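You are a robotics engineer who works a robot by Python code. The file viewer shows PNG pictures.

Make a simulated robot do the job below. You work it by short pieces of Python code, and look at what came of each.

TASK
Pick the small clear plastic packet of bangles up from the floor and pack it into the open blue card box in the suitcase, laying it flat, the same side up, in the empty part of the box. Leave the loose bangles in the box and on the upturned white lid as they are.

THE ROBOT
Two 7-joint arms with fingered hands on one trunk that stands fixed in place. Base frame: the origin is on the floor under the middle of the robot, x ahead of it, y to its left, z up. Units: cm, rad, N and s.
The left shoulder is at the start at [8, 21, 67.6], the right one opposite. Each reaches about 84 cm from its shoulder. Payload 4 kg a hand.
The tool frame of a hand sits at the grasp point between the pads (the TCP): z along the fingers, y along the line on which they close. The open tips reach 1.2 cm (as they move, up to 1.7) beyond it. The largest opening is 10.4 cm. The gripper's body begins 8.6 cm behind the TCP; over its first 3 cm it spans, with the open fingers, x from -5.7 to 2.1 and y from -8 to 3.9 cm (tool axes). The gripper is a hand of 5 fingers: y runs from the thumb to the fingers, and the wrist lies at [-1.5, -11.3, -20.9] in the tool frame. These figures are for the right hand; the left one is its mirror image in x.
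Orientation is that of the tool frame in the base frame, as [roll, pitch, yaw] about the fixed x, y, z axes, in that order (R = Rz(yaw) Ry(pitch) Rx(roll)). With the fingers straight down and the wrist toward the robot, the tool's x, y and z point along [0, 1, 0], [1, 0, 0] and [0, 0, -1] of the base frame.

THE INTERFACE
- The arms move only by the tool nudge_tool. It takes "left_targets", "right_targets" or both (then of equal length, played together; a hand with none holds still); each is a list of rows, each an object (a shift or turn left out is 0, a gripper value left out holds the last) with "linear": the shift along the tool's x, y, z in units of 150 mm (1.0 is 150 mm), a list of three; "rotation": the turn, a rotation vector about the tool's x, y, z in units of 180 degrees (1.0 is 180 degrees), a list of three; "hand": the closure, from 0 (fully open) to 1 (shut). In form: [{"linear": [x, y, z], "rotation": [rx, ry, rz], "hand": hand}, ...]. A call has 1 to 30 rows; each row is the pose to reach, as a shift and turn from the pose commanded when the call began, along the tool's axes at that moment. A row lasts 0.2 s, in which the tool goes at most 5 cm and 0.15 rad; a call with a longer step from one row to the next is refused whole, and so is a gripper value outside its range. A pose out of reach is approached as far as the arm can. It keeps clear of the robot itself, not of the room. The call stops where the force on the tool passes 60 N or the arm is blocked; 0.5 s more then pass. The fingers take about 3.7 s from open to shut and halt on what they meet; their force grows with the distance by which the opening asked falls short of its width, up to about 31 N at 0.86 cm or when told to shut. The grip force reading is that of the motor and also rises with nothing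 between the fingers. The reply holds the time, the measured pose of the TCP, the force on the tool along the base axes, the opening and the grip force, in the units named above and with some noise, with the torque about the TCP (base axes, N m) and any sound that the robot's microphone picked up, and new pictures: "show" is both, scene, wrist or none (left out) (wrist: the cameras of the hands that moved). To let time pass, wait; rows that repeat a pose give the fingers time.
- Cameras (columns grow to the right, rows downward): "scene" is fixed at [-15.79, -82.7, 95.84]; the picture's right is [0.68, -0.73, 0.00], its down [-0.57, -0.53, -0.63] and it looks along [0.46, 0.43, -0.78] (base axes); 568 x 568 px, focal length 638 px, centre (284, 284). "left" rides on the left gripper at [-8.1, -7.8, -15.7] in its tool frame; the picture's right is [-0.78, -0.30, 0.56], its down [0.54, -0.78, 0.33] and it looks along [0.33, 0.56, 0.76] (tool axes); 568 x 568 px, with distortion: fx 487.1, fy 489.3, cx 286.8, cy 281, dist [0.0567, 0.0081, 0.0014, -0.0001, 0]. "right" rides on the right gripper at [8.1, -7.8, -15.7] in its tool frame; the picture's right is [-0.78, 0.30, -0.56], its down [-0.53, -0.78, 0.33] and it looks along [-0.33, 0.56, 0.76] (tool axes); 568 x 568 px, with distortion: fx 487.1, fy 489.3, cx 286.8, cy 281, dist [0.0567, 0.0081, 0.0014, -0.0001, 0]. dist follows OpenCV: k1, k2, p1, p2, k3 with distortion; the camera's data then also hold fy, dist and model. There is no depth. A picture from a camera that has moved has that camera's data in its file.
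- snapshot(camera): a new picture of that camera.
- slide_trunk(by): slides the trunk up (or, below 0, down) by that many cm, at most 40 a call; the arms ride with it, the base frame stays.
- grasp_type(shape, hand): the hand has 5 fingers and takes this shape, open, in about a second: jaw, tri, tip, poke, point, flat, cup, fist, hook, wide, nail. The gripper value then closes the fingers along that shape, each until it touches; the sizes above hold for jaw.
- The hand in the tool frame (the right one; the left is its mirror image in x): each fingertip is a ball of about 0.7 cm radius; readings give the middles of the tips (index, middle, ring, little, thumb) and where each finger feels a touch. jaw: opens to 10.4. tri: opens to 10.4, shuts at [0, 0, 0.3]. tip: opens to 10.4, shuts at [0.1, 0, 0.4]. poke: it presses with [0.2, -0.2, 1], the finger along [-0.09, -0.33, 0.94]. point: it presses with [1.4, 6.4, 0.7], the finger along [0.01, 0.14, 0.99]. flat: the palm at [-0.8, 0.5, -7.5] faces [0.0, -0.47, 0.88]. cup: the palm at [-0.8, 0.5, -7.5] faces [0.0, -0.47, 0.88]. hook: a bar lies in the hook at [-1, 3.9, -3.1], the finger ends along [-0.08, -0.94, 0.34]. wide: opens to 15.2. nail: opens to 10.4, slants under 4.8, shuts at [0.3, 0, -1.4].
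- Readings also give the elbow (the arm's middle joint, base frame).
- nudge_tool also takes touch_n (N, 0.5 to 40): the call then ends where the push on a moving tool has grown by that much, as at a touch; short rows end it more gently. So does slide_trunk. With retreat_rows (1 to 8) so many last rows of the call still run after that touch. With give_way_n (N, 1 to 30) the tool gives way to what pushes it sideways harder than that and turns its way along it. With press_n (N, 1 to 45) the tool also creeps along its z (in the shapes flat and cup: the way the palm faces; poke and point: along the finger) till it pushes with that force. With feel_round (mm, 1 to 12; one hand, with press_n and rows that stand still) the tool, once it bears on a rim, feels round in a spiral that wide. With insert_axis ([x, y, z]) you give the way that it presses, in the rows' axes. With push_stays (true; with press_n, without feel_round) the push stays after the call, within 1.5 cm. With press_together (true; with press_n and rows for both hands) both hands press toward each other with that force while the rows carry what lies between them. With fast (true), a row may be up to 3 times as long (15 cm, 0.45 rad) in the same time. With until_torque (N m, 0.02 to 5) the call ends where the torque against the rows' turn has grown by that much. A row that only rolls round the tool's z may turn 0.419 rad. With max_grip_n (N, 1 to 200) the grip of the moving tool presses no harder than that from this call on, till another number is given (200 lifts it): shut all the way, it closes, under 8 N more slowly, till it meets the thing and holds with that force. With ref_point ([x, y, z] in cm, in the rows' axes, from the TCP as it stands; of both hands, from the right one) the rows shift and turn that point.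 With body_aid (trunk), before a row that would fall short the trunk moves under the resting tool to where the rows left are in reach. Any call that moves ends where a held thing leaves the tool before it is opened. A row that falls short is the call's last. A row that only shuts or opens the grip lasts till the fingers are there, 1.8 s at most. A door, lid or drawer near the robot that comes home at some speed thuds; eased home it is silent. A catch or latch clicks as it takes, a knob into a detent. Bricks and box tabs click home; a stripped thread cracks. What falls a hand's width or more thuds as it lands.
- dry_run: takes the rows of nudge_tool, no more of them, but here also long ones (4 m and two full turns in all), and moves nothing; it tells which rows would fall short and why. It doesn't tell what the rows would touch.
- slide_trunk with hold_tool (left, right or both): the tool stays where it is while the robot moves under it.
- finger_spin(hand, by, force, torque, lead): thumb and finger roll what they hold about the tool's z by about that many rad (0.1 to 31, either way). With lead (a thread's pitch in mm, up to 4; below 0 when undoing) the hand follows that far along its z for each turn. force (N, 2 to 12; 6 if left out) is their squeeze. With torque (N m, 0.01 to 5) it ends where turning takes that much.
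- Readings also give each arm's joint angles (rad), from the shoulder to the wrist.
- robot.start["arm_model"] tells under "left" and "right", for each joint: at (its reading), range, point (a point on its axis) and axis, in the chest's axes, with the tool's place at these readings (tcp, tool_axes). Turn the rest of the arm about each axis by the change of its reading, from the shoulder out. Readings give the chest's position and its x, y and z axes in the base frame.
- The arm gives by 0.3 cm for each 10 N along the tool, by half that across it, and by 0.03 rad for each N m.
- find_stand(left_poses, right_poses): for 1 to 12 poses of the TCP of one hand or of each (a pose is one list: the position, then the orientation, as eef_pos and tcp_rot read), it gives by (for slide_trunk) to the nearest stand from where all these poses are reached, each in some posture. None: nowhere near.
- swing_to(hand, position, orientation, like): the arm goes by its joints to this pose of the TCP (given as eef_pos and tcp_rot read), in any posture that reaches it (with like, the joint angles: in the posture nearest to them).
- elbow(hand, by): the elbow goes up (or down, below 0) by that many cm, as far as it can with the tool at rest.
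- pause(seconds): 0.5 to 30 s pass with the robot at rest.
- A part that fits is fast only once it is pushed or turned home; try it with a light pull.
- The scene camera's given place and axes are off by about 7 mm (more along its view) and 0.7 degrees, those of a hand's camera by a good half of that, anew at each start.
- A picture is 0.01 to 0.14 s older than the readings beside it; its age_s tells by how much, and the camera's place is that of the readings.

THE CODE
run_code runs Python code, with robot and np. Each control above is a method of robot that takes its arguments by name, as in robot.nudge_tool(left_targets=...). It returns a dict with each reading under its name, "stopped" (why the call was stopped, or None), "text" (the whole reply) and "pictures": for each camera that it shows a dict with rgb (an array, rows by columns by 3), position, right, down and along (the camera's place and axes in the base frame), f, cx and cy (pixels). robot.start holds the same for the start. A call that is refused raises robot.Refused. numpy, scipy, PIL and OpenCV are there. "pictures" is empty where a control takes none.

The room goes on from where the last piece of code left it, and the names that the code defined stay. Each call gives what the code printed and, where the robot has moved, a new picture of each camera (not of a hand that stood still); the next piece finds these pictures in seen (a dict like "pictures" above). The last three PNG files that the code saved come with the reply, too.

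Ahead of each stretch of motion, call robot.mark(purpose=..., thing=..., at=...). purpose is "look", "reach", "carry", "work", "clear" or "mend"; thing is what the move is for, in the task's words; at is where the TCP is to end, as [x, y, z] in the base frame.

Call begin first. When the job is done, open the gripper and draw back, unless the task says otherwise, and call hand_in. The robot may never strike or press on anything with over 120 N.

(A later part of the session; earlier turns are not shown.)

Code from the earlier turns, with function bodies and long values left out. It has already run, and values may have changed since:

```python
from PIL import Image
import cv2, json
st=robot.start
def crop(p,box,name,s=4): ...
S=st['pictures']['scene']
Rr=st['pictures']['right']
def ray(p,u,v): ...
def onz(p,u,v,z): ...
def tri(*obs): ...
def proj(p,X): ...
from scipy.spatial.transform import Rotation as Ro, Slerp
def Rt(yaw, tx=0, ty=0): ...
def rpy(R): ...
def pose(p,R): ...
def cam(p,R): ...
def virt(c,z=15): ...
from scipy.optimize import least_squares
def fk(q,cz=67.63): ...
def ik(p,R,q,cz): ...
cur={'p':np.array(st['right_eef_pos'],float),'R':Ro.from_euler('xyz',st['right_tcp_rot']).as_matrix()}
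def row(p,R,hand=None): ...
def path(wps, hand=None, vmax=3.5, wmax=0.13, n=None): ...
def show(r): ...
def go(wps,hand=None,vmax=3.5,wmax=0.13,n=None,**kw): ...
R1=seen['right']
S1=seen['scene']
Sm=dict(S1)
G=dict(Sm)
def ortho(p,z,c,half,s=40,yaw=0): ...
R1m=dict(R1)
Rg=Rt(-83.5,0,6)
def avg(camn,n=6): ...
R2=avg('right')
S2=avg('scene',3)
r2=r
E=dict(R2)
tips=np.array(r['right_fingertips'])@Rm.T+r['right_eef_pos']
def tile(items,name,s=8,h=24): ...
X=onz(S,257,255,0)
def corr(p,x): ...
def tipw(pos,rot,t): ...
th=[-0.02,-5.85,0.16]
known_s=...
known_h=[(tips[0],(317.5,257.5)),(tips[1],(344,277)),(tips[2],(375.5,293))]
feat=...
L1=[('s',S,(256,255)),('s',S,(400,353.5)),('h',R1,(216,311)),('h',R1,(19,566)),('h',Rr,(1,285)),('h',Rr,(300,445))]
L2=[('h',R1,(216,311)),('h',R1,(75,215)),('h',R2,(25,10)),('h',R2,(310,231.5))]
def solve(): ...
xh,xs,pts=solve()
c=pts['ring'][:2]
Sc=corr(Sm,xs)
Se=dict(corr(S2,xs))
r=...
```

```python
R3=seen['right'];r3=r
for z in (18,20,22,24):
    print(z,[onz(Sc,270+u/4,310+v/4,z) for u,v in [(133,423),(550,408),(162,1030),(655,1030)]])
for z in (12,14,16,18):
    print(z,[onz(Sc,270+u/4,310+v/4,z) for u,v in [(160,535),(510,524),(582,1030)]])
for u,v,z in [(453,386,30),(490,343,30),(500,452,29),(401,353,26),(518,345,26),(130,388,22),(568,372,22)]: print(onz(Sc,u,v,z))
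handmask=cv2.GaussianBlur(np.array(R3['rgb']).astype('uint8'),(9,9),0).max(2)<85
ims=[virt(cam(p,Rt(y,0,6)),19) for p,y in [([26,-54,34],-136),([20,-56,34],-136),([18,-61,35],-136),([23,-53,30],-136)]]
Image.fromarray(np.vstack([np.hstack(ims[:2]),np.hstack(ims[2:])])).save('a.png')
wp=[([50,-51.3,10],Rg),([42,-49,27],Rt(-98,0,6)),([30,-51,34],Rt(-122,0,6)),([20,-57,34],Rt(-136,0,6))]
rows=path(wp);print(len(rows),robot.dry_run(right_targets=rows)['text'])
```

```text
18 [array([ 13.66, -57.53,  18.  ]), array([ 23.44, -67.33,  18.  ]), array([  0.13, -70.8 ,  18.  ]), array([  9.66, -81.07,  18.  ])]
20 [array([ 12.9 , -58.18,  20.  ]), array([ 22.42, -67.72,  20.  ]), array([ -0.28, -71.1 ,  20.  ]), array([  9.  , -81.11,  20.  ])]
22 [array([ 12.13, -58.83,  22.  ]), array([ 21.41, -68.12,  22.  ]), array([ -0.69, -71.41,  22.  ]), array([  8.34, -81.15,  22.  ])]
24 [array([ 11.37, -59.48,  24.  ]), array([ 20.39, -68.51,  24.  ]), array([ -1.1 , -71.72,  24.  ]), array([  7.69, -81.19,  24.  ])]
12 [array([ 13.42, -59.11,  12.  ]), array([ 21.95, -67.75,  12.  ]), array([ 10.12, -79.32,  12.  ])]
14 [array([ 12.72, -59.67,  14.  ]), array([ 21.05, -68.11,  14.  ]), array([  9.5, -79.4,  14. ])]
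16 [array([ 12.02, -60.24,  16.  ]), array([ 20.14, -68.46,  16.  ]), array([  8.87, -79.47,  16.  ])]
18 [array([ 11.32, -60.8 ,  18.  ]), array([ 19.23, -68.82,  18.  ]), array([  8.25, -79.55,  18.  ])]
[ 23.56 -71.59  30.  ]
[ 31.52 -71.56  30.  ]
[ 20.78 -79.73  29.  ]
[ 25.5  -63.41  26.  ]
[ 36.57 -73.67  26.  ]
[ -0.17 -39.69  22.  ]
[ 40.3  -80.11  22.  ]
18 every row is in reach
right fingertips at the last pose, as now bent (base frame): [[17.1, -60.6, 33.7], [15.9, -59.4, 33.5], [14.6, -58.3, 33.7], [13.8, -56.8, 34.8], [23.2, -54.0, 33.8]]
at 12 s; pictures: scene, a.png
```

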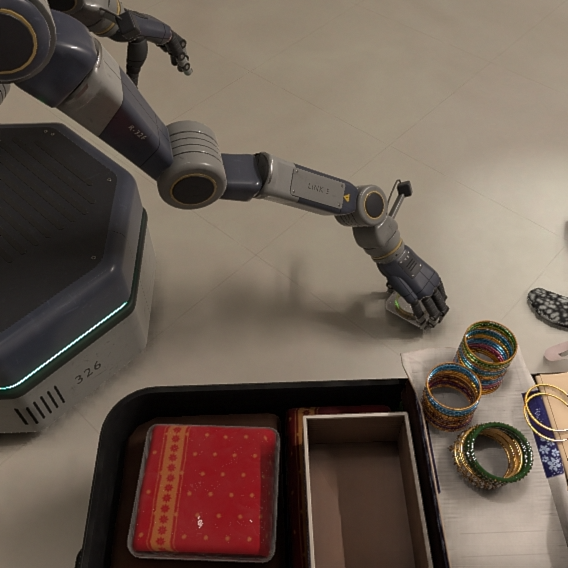

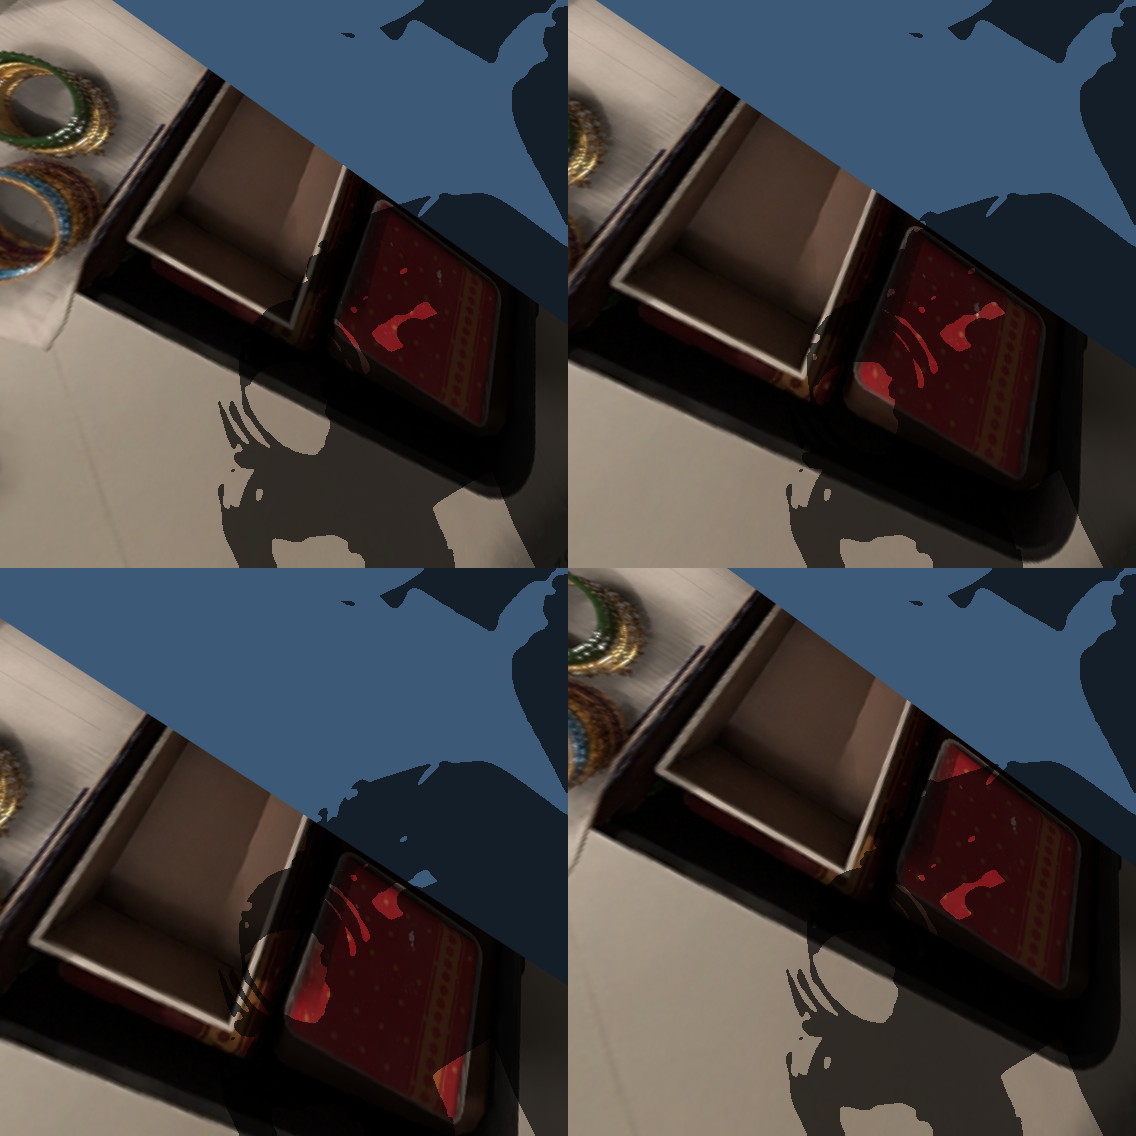

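```python
Rp=Rt(-135.3,0,6)
wp=[([50,-51.3,9],Rg),([43,-49.5,26],Rt(-97,0,6)),([32,-50.5,33],Rt(-119,0,6)),([21.5,-56,33],Rp)]
robot.mark(purpose='carry',thing='packet of bangles',at=[21.5,-56,33])
r=go(wp)
```

```text
time_s: 16.3
right_eef_pos: [21.25, -56.16, 33.09]
right_tcp_rot: [-3.139, -0.101, -0.784]
right_force: [0.5, -0.2, -1.2]
right_wrist_torque: [0.02, 0.0, 0.01]
right_gripper_width: 7.61
right_grasp_force: 8.2
right_shape: jaw
right_fingertips: [[0.58, 4.45, 0.43], [-1.13, 4.48, 0.35], [-2.78, 4.57, -0.03], [-4.32, 4.15, -1.17], [-0.01, -4.53, 0.32]]
right_touch: [[0.61, 4.02, 0.41], [-1.14, 4.01, 0.22], [-2.84, 3.98, -0.06], -, [0.01, -4.0, 0.28]]
right_joint angles: [0.494, 0.394, 0.52, 1.885, -0.827, -1.829, 0.995]
right_elbow: [17.23, -24.8, 34.3]
right joints allow a turn about the tool's z of: [2.618, -2.269]
trunk travel left (down, up): [-0.1, 83.9]
chest position: [0.13, -0.07, 62.62]
chest axes: [[1.0, 0.0, -0.0016], [0.0, 1.0, 0.0013], [0.0016, -0.0013, 1.0]]
at 16 s; pictures: scene, right
```

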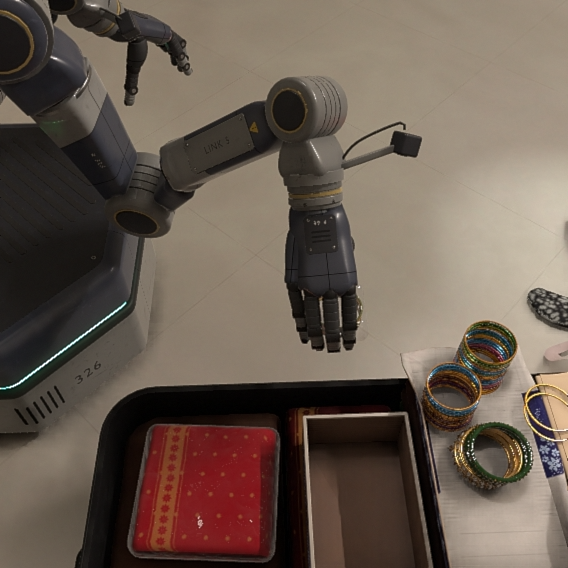

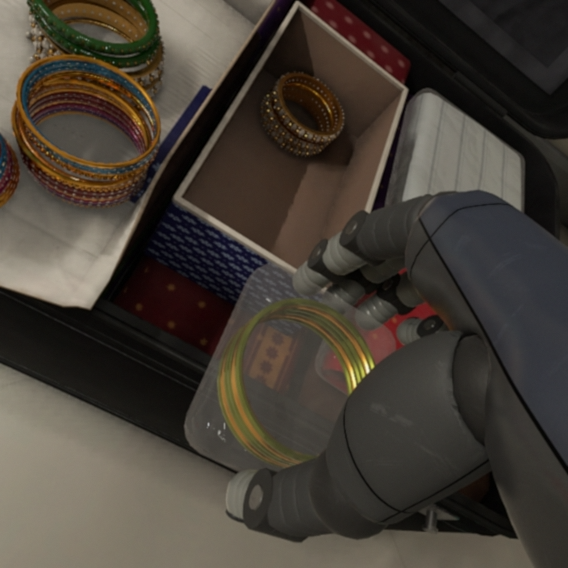

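```python
R4=avg('right');r4=r;S4=avg('scene',3)
G4=dict(R4);G4['rgb']=255*(R4['rgb']/255)**0.6
crop(G4,(130,0,430,330),'a.png',4)
tile([(R4,(175,200)),(R4,(298,3)),(R4,(406,90)),(Sm,(407,413)),(Sm,(304,417)),(R4,(93,307)),(Sm,(401,354)),(R4,(208,88)),(Sm,(439,492))],'b.png')
```

```text
at 16 s; pictures: a.png, b.png
```

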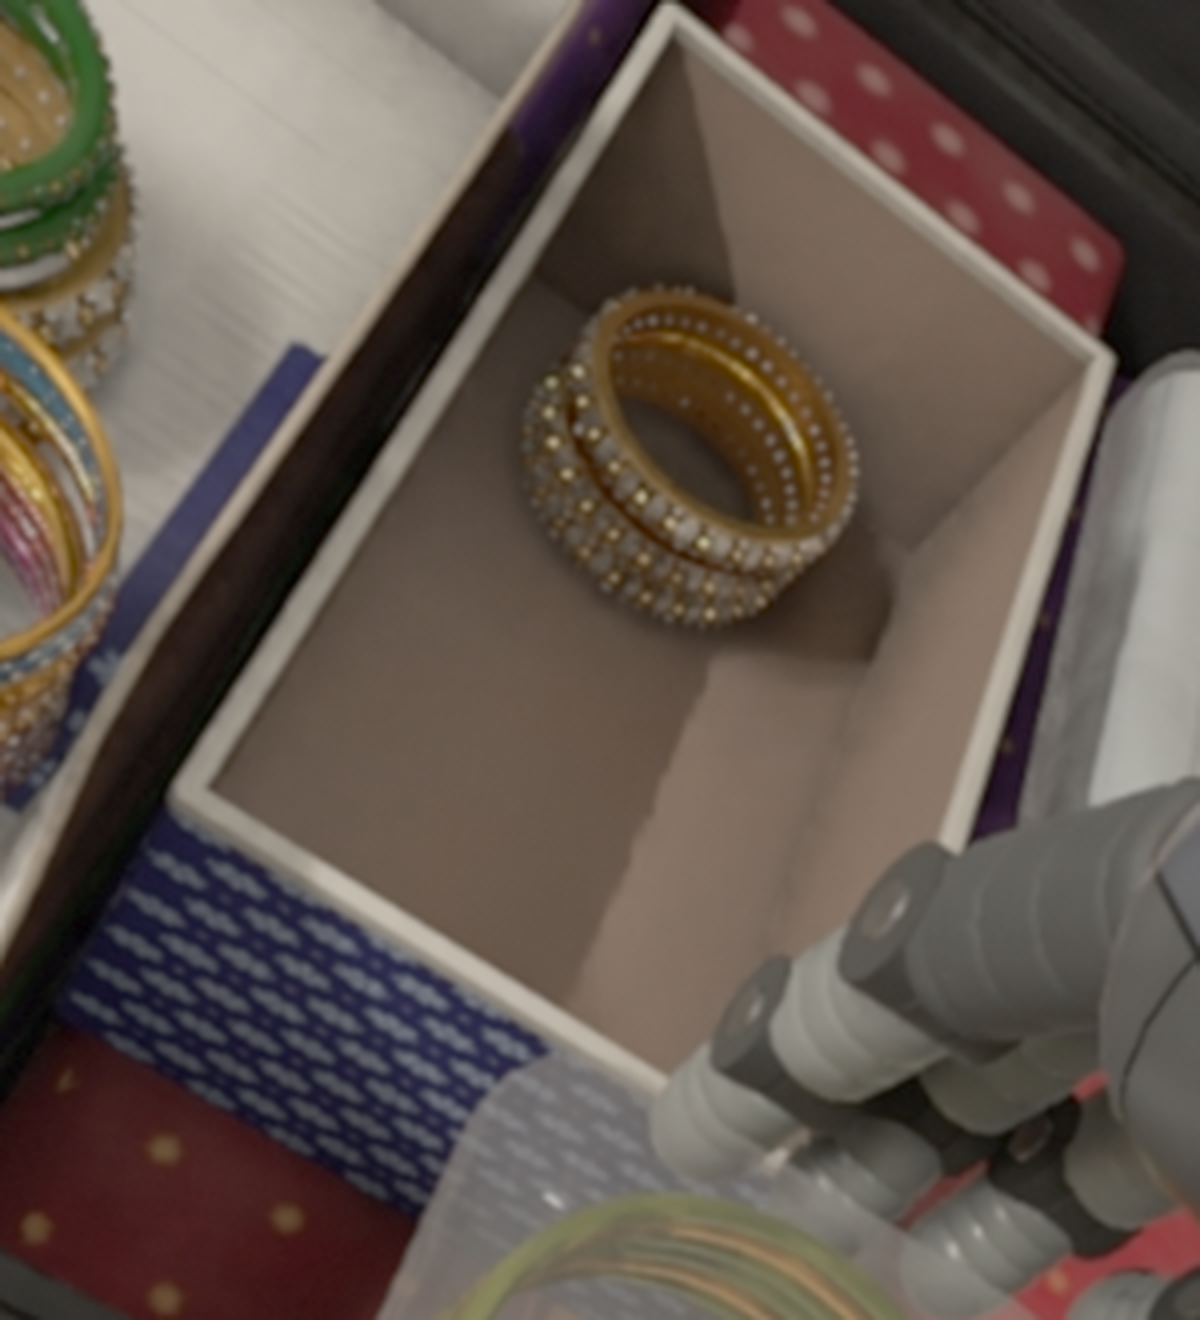

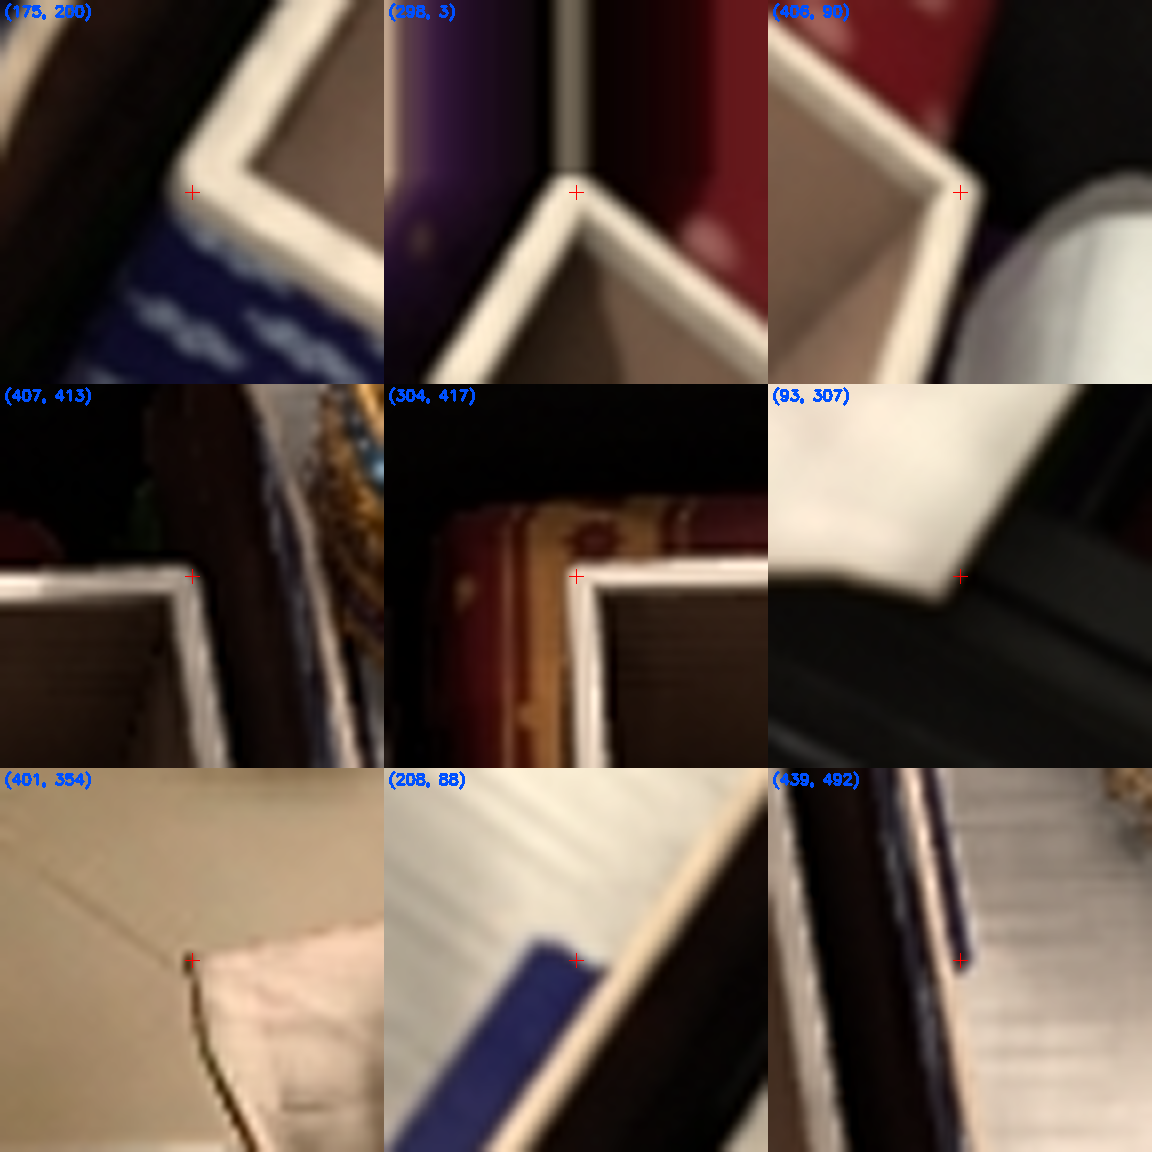

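```python
feat['boxc']=[('h',R4,(177.5,197)),('s',S,(406,413.3))]
feat['lidc']=[('h',R4,(90.5,310)),('s',S,(400.5,353.5))]
feat['flap']=[('h',R4,(203.5,85)),('s',S,(440,493))]
feat['stack']=[('h',R4,(88,110)),('s',S,(270+735/4,310+305/4))]
del feat['stack']
xh,xs,pts=solve()
Sc=corr(Sm,xs);H4=corr(R4,xh)
zr=pts['boxc'][2]
A=onz(H4,177.5,197,zr);B=onz(H4,298,3.5,zr);C=onz(H4,405.5,89.5,zr);D=onz(Sc,304.8,417,zr)
print(A,B,C,D)
for a,b in((A,B),(D,C),(A,D),(B,C)):print(np.linalg.norm(b-a),np.degrees(np.arctan2(*(b-a)[1::-1])))
print('wall pts',onz(H4,130+960/4,830/4,zr),onz(Sc,270+170/4,567.5,zr),onz(Sc,270+645/4,567.5,zr))
for z in (11,12,13,14,15):
    print(z,'far floor corner',onz(H4,130+905/4,552/4,z),'outer near',onz(H4,130+52/4,1010/4,z),'scene',onz(Sc,270+160/4,310+535/4,z),onz(Sc,270+510/4,310+524/4,z),'bangle',onz(H4,130+610/4,590/4,z))
bc=(A+B+C+D)/4;print(bc)
Hg=dict(H4);Hg['rgb']=G4['rgb'];Sg=dict(Sc);Sg['rgb']=G['rgb']
Image.fromarray(np.vstack([np.hstack([ortho(p,z,bc,15,20,yaw=-135.3-90) for p in(Hg,Sg)]) for z in (zr,13.5)])).save('a.png')
```

```text
cost 21.688898821362017 max 4.4750426018660985
[-0.32  0.01  0.06  0.19 -0.27 -0.14] [-0.3   0.3   0.79 -0.53 -0.28  0.56]
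{'ring': array([ 50.22, -51.66,   2.13]), 'lid1': array([ 24.75, -86.04,  26.32]), 'lid2': array([ 23.78, -84.89,  25.06]), 'cloth': array([ 34.34, -77.37,  25.41]), 'boxc': array([ 19.3 , -68.51,  25.32]), 'lidc': array([ 25.75, -62.93,  25.12]), 'flap': array([ 14.22, -77.03,  24.91])}
[ 19.28 -68.49  25.32] [  2.13 -85.51  25.32] [ -6.35 -76.97  25.32] [ 10.84 -60.01  25.32]
24.167831199287324 -135.21664824658907
24.149613656742357 -135.3869578467724
11.96487807095078 134.8977061902508
12.036639256324817 134.80979891651543
wall pts [  4.57 -65.97  25.32] [ -1.28 -71.88  25.32] [  7.   -80.85  25.32]
11 far floor corner [-14.52 -81.99  11.  ] outer near [ 16.96 -71.32  11.  ] scene [ 13.74 -58.7   11.  ] [ 22.36 -67.45  11.  ] bangle [ -2.46 -81.14  11.  ]
12 far floor corner [-13.32 -81.29  12.  ] outer near [ 17.34 -70.9   12.  ] scene [ 13.39 -58.98  12.  ] [ 21.9  -67.63  12.  ] bangle [ -1.58 -80.46  12.  ]
13 far floor corner [-12.12 -80.6   13.  ] outer near [ 17.72 -70.49  13.  ] scene [ 13.04 -59.26  13.  ] [ 21.45 -67.8   13.  ] bangle [ -0.69 -79.79  13.  ]
14 far floor corner [-10.93 -79.91  14.  ] outer near [ 18.1  -70.07  14.  ] scene [ 12.69 -59.54  14.  ] [ 21.   -67.98  14.  ] bangle [  0.19 -79.12  14.  ]
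15 far floor corner [ -9.73 -79.21  15.  ] outer near [ 18.47 -69.66  15.  ] scene [ 12.34 -59.82  15.  ] [ 20.54 -68.16  15.  ] bangle [  1.07 -78.45  15.  ]
[  6.47 -72.75  25.32]
at 16 s; pictures: a.png
```

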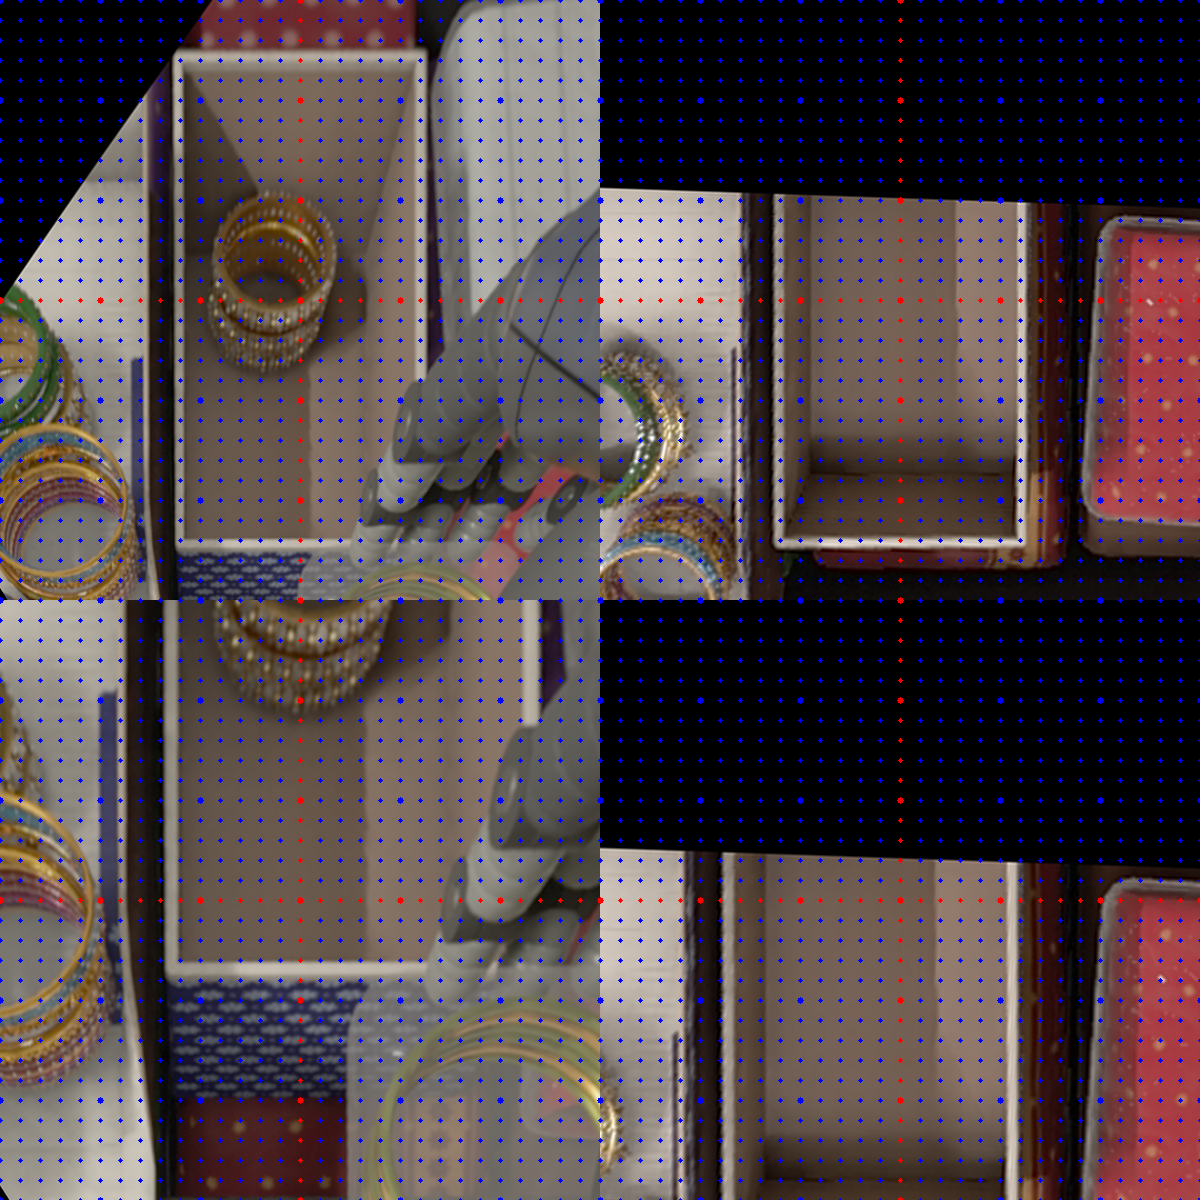

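```python
top=tri((H4,88,110),(Sc,453.7,386.3));print('stack top',top)
ey=np.array([np.cos(np.radians(-135.3)),np.sin(np.radians(-135.3)),0]);ex=np.array([-ey[1],ey[0],0]);print(ex,Rp[:,0])
T=bc+ey*(-4.0)+ex*1.4;T[2]=19.6
cp=cam(T,Rp)['position'];print('target',T,'camera',cp)
q,e=ik(T,Rp,np.array(r['right_joint angles']),62.62);print(q,e,fk(q,62.62)[2])
wp=[([13.5,-67.5,31.5],Rp),([T[0],T[1],28.3],Rp)]
d=robot.dry_run(right_targets=path(wp)+[row([T[0],T[1],z],Rp) for z in(25,22,19)]);print(d['text'])
if 'every row' in d['text'] and cp[2]-top[0][2]>3:
    robot.mark(purpose='carry',thing='packet of bangles',at=[float(T[0]),float(T[1]),28.3])
    r=go(wp,vmax=3)
```

```text
stack top (array([ 24.03, -71.42,  29.18]), [0.03, 0.03])
[ 0.7  -0.71  0.  ] [ 0.7  -0.71  0.1 ]
target [ 10.3  -70.93  19.6 ] camera [ 20.36 -70.    36.06]
[ 0.96  0.49  0.64  1.27 -0.7  -1.16  0.9 ] 0.00015375469485924263 [[  7.97 -21.    69.63]
 [  7.97 -21.    62.63]
 [ 10.4  -24.46  54.68]
 [ 16.25 -30.67  35.39]
 [ 15.71 -40.03  38.24]
 [ 15.78 -60.33  40.24]
 [ 13.2  -63.71  34.69]]
every row is in reach
right fingertips at the last pose, as now bent (base frame): [[7.5, -74.6, 18.7], [6.3, -73.4, 18.5], [5.0, -72.3, 18.7], [4.2, -70.8, 19.7], [13.4, -67.8, 18.7]]
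time_s: 18.6
right_eef_pos: [10.11, -70.88, 28.29]
right_tcp_rot: [-3.137, -0.103, -0.791]
right_force: [0.0, 0.0, -0.2]
right_wrist_torque: [-0.03, 0.04, -0.03]
right_gripper_width: 7.61
right_grasp_force: 8.6
right_shape: jaw
right_fingertips: [[0.58, 4.45, 0.43], [-1.13, 4.48, 0.35], [-2.78, 4.57, -0.03], [-4.32, 4.15, -1.17], [-0.01, -4.53, 0.32]]
right_touch: [[0.59, 4.02, 0.32], [-1.15, 4.0, 0.21], [-2.73, 3.91, -0.23], -, [-0.04, -4.0, 0.27]]
right_joint angles: [0.949, 0.6, 0.644, 1.449, -0.719, -1.374, 0.733]
right_elbow: [18.18, -32.78, 36.88]
right joints allow a turn about the tool's z of: [1.92, -3.142]
trunk travel left (down, up): [-0.1, 83.9]
chest position: [0.11, -0.03, 62.76]
chest axes: [[1.0, 0.0, -0.0014], [0.0, 1.0, 0.0017], [0.0014, -0.0017, 1.0]]
at 19 s; pictures: scene, right
```

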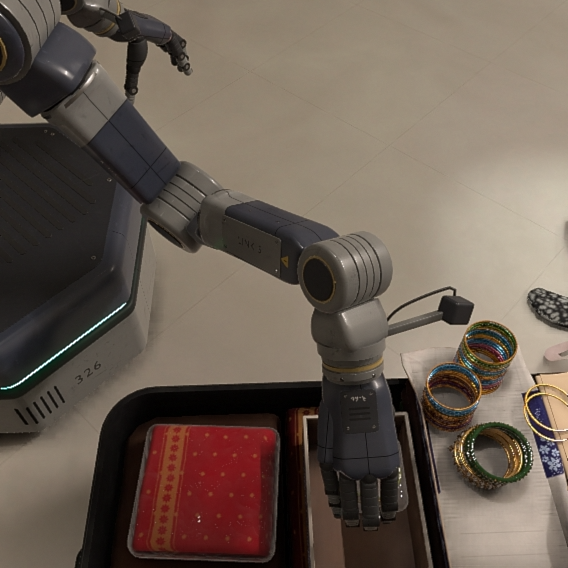

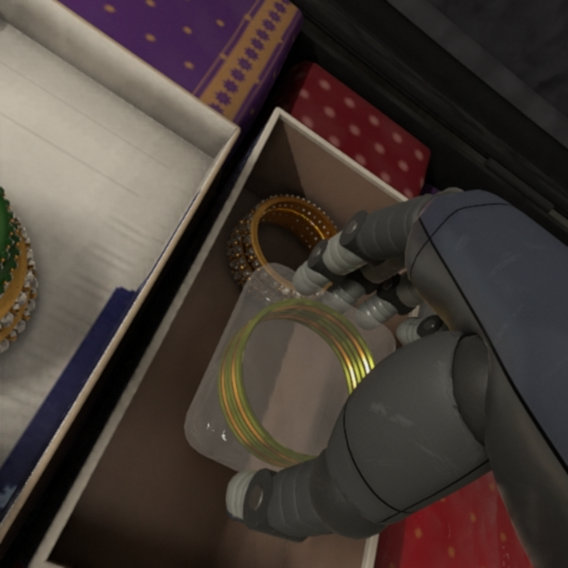

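```python
R5=avg('right');H5=corr(R5,xh);r5=r
def bx(X):X=np.array(X)-bc*[1,1,0];return np.array([X@ex,X@ey,X[2]])
print('TCP',bx(r['right_eef_pos']))
for a,b in(((298,3.5),(278,112)),((177.5,197),(41,563))):
    t=tri((H4,*a),(H5,*b));print(bx(t[0]),t[1])
print('other wall',bx(onz(H5,370,555,zr)))
Hg=dict(H5);Hg['rgb']=255*(R5['rgb']/255)**0.6
H4g=dict(H4);H4g['rgb']=G4['rgb']
Image.fromarray(np.vstack([np.hstack([ortho(Hg,z,bc,15,20,yaw=-225.3) for z in (zr,28)]),np.hstack([ortho(p,18.6,bc,15,20,yaw=-225.3) for p in (Hg,H4g)])])).save('a.png')
```

```text
TCP [ 1.23 -3.9  28.29]
[ 6.07 11.64 25.53] [0.07, 0.07]
[  6.   -12.05  25.24] [0.02, 0.02]
other wall [-5.89 -7.94 25.32]
at 19 s; pictures: a.png
```

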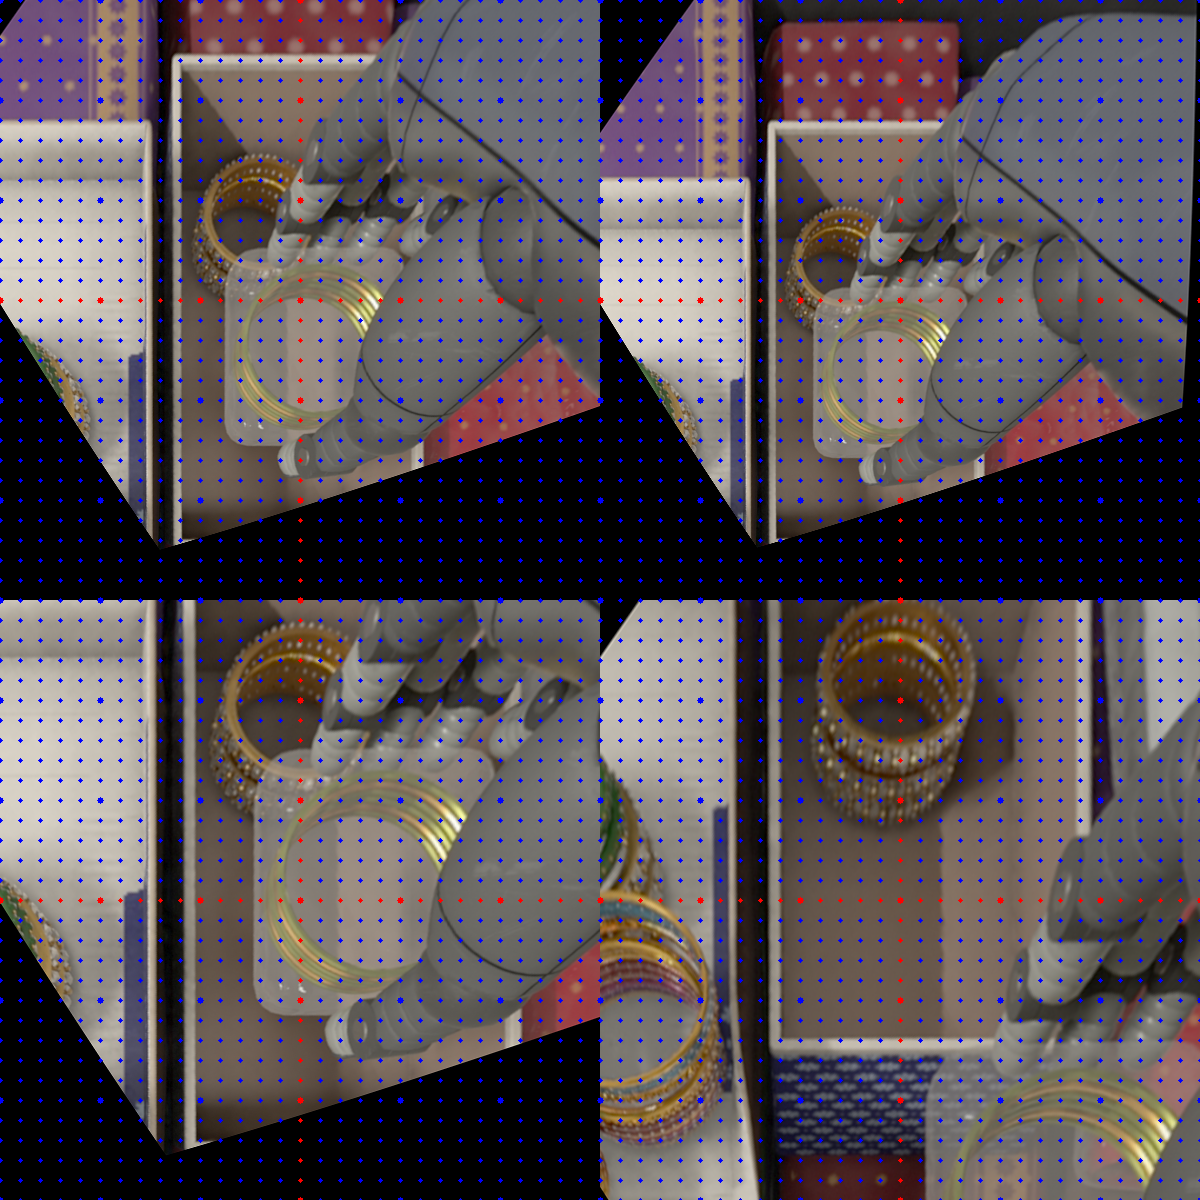

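```python
T=bc+ey*(-4.2)+ex*1.5;T[2]=19.6
robot.mark(purpose='carry',thing='packet of bangles',at=T.tolist())
zs=[27.6,26.5,25.2,23.9,22.6,21.5,20.9,20.5,20.25,20.0,19.8,19.6,19.4,19.2,19.0,18.8,18.6]
r=robot.nudge_tool(right_targets=[row([T[0],T[1],z],Rp) for z in zs],touch_n=2.5)
print('\n'.join(l for l in r['text'].split('\n') if not l.startswith('left')));print(r['stopped'],bx(r['right_eef_pos']))
```

```text
time_s: 23.5
right_eef_pos: [10.38, -70.98, 19.59]
right_tcp_rot: [-3.137, -0.103, -0.791]
right_force: [-0.6, -0.1, 0.3]
right_wrist_torque: [0.06, -0.04, 0.01]
right_gripper_width: 7.55
right_grasp_force: 8.1
right_shape: jaw
right_fingertips: [[0.58, 4.45, 0.43], [-1.13, 4.48, 0.35], [-2.78, 4.57, -0.03], [-4.32, 4.15, -1.17], [-0.01, -4.53, 0.32]]
right_touch: [[0.56, 4.05, 0.27], [-1.01, 4.0, 0.2], [-2.83, 4.11, -0.16], -, [-0.02, -4.0, 0.21]]
right_joint angles: [0.941, 0.496, 0.663, 1.271, -0.71, -1.157, 0.892]
right_elbow: [16.35, -30.71, 35.25]
right joints allow a turn about the tool's z of: [1.571, -2.793]
trunk travel left (down, up): [-0.2, 83.8]
chest position: [0.11, -0.02, 62.75]
chest axes: [[1.0, 0.0, -0.0013], [0.0, 1.0, 0.0015], [0.0013, -0.0015, 1.0]]
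stopped in row 14 (right hand): the force on the tool changed by as much as was asked; the commanded pose now lies on the row's line, as far along as the tool got
stopped in row 14 (right hand): the force on the tool changed by as much as was asked; the commanded pose now lies on the row's line, as far along as the tool got [ 1.49 -4.02 19.59]
at 23 s; pictures: scene, right
```

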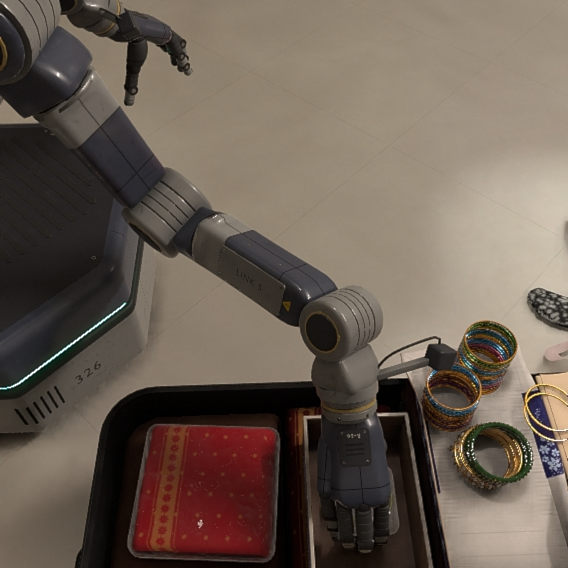

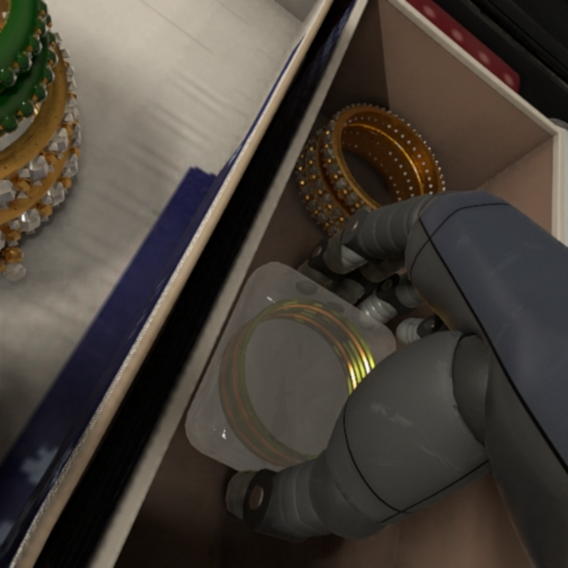

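```python
cur['p']=np.array([T[0],T[1],r['right_eef_pos'][2]]);cur['R']=Rp
end=[18.5,-62,35]
robot.mark(purpose='clear',thing='packet of bangles',at=end)
r=go([(cur['p'],Rp)],hand=0.125,n=1)
tch=r.get('right_touch');print(tch)
if r['right_gripper_width']>8.6 and r['right_grasp_force']<2 and not r['stopped']:
    r=go([([T[0],T[1],27.5],Rp),([T[0]+1.5,T[1]+1.6,32],Rp),(end,Rp)],vmax=2.4)
```

```text
time_s: 24.6
right_eef_pos: [10.39, -70.98, 19.57]
right_tcp_rot: [-3.138, -0.103, -0.791]
right_force: [-0.8, 0.1, -0.1]
right_mean force: [0.1, 0.02, 0.26]
right_wrist_torque: [0.0, 0.0, 0.01]
right_gripper_width: 8.98
right_grasp_force: 0.1
right_shape: jaw
right_fingertips: [[0.59, 5.33, 0.41], [-1.17, 5.19, 0.38], [-2.83, 5.29, 0.2], [-4.26, 5.19, -1.7], [0.03, -5.34, 0.31]]
right_joint angles: [0.941, 0.496, 0.663, 1.271, -0.712, -1.157, 0.892]
right_elbow: [16.35, -30.71, 35.25]
right joints allow a turn about the tool's z of: [1.571, -2.793]
trunk travel left (down, up): [-0.2, 83.8]
chest position: [0.11, -0.02, 62.76]
chest axes: [[1.0, 0.0, -0.0013], [0.0, 1.0, 0.0016], [0.0013, -0.0016, 1.0]]
None
time_s: 27.5
right_eef_pos: [18.24, -61.96, 35.15]
right_tcp_rot: [-3.138, -0.103, -0.793]
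right_force: [-0.4, -0.7, -0.3]
right_wrist_torque: [0.0, 0.0, 0.0]
right_gripper_width: 8.92
right_grasp_force: 0.1
right_shape: jaw
right_fingertips: [[0.59, 5.33, 0.41], [-1.17, 5.19, 0.38], [-2.83, 5.29, 0.2], [-4.26, 5.19, -1.7], [-0.05, -5.31, 0.31]]
right_joint angles: [0.66, 0.553, 0.562, 1.772, -0.84, -1.733, 0.826]
right_elbow: [20.27, -29.03, 36.04]
right joints allow a turn about the tool's z of: [2.443, -2.967]
trunk travel left (down, up): [-0.2, 83.8]
chest position: [0.13, -0.01, 62.76]
chest axes: [[1.0, 0.0, -0.0015], [0.0, 1.0, 0.0014], [0.0015, -0.0014, 1.0]]
at 27 s; pictures: scene, right
```

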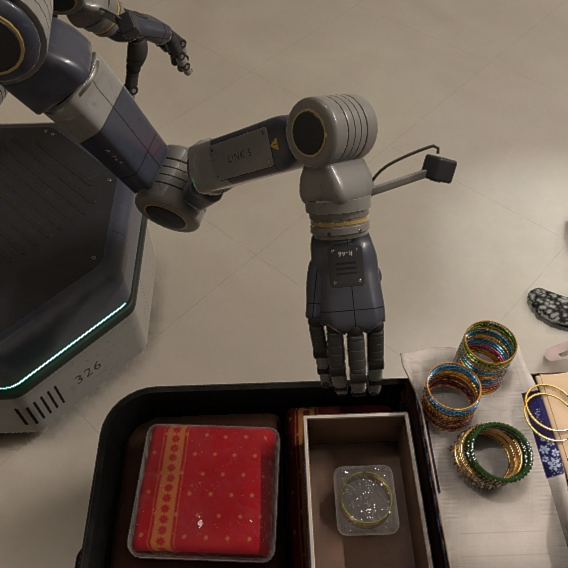

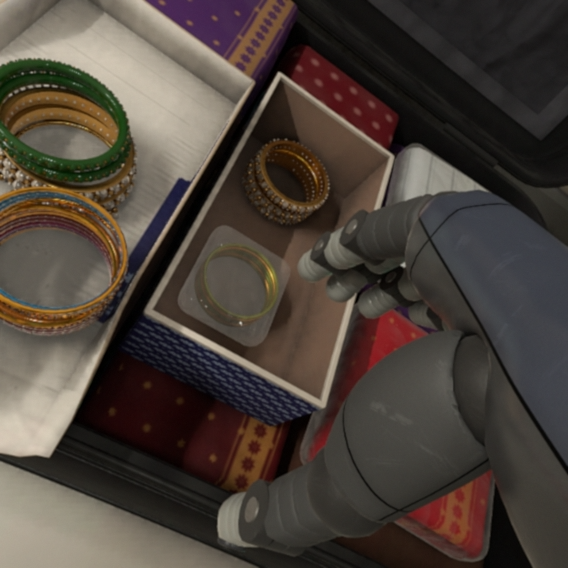

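```python
R6=avg('right',3);H6=corr(R6,xh);H6['rgb']=255*(R6['rgb']/255)**0.6;S6=avg('scene',3)
Image.fromarray(np.hstack([ortho(p,19.5,bc,15,20,yaw=-225.3) for p in (H4g,H6)])).save('a.png')
Image.fromarray(np.clip(abs(S6['rgb']-Sm['rgb'])*4,0,255).astype('uint8')).save('b.png')
```

```text
at 27 s; pictures: a.png, b.png
```

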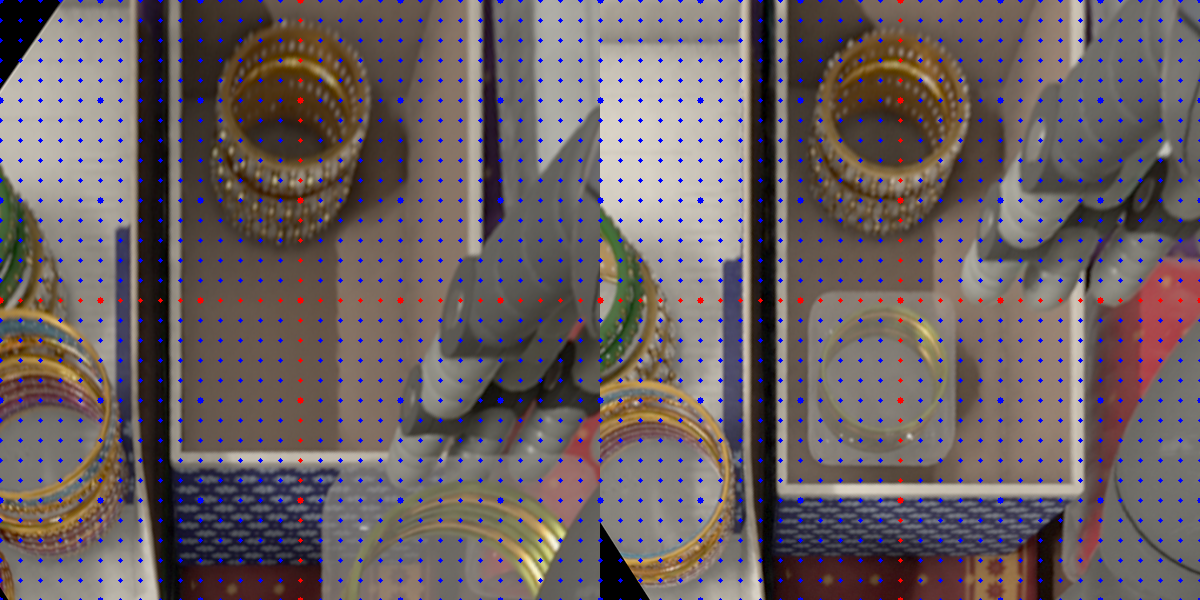

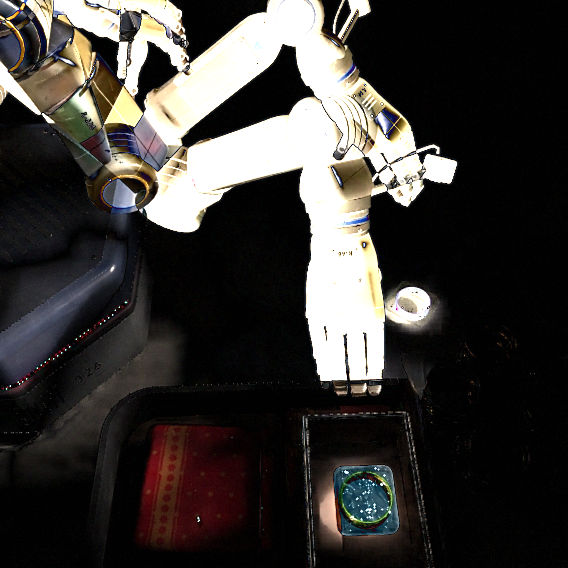

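Request:
hand_in()

```text
Handed in.
```

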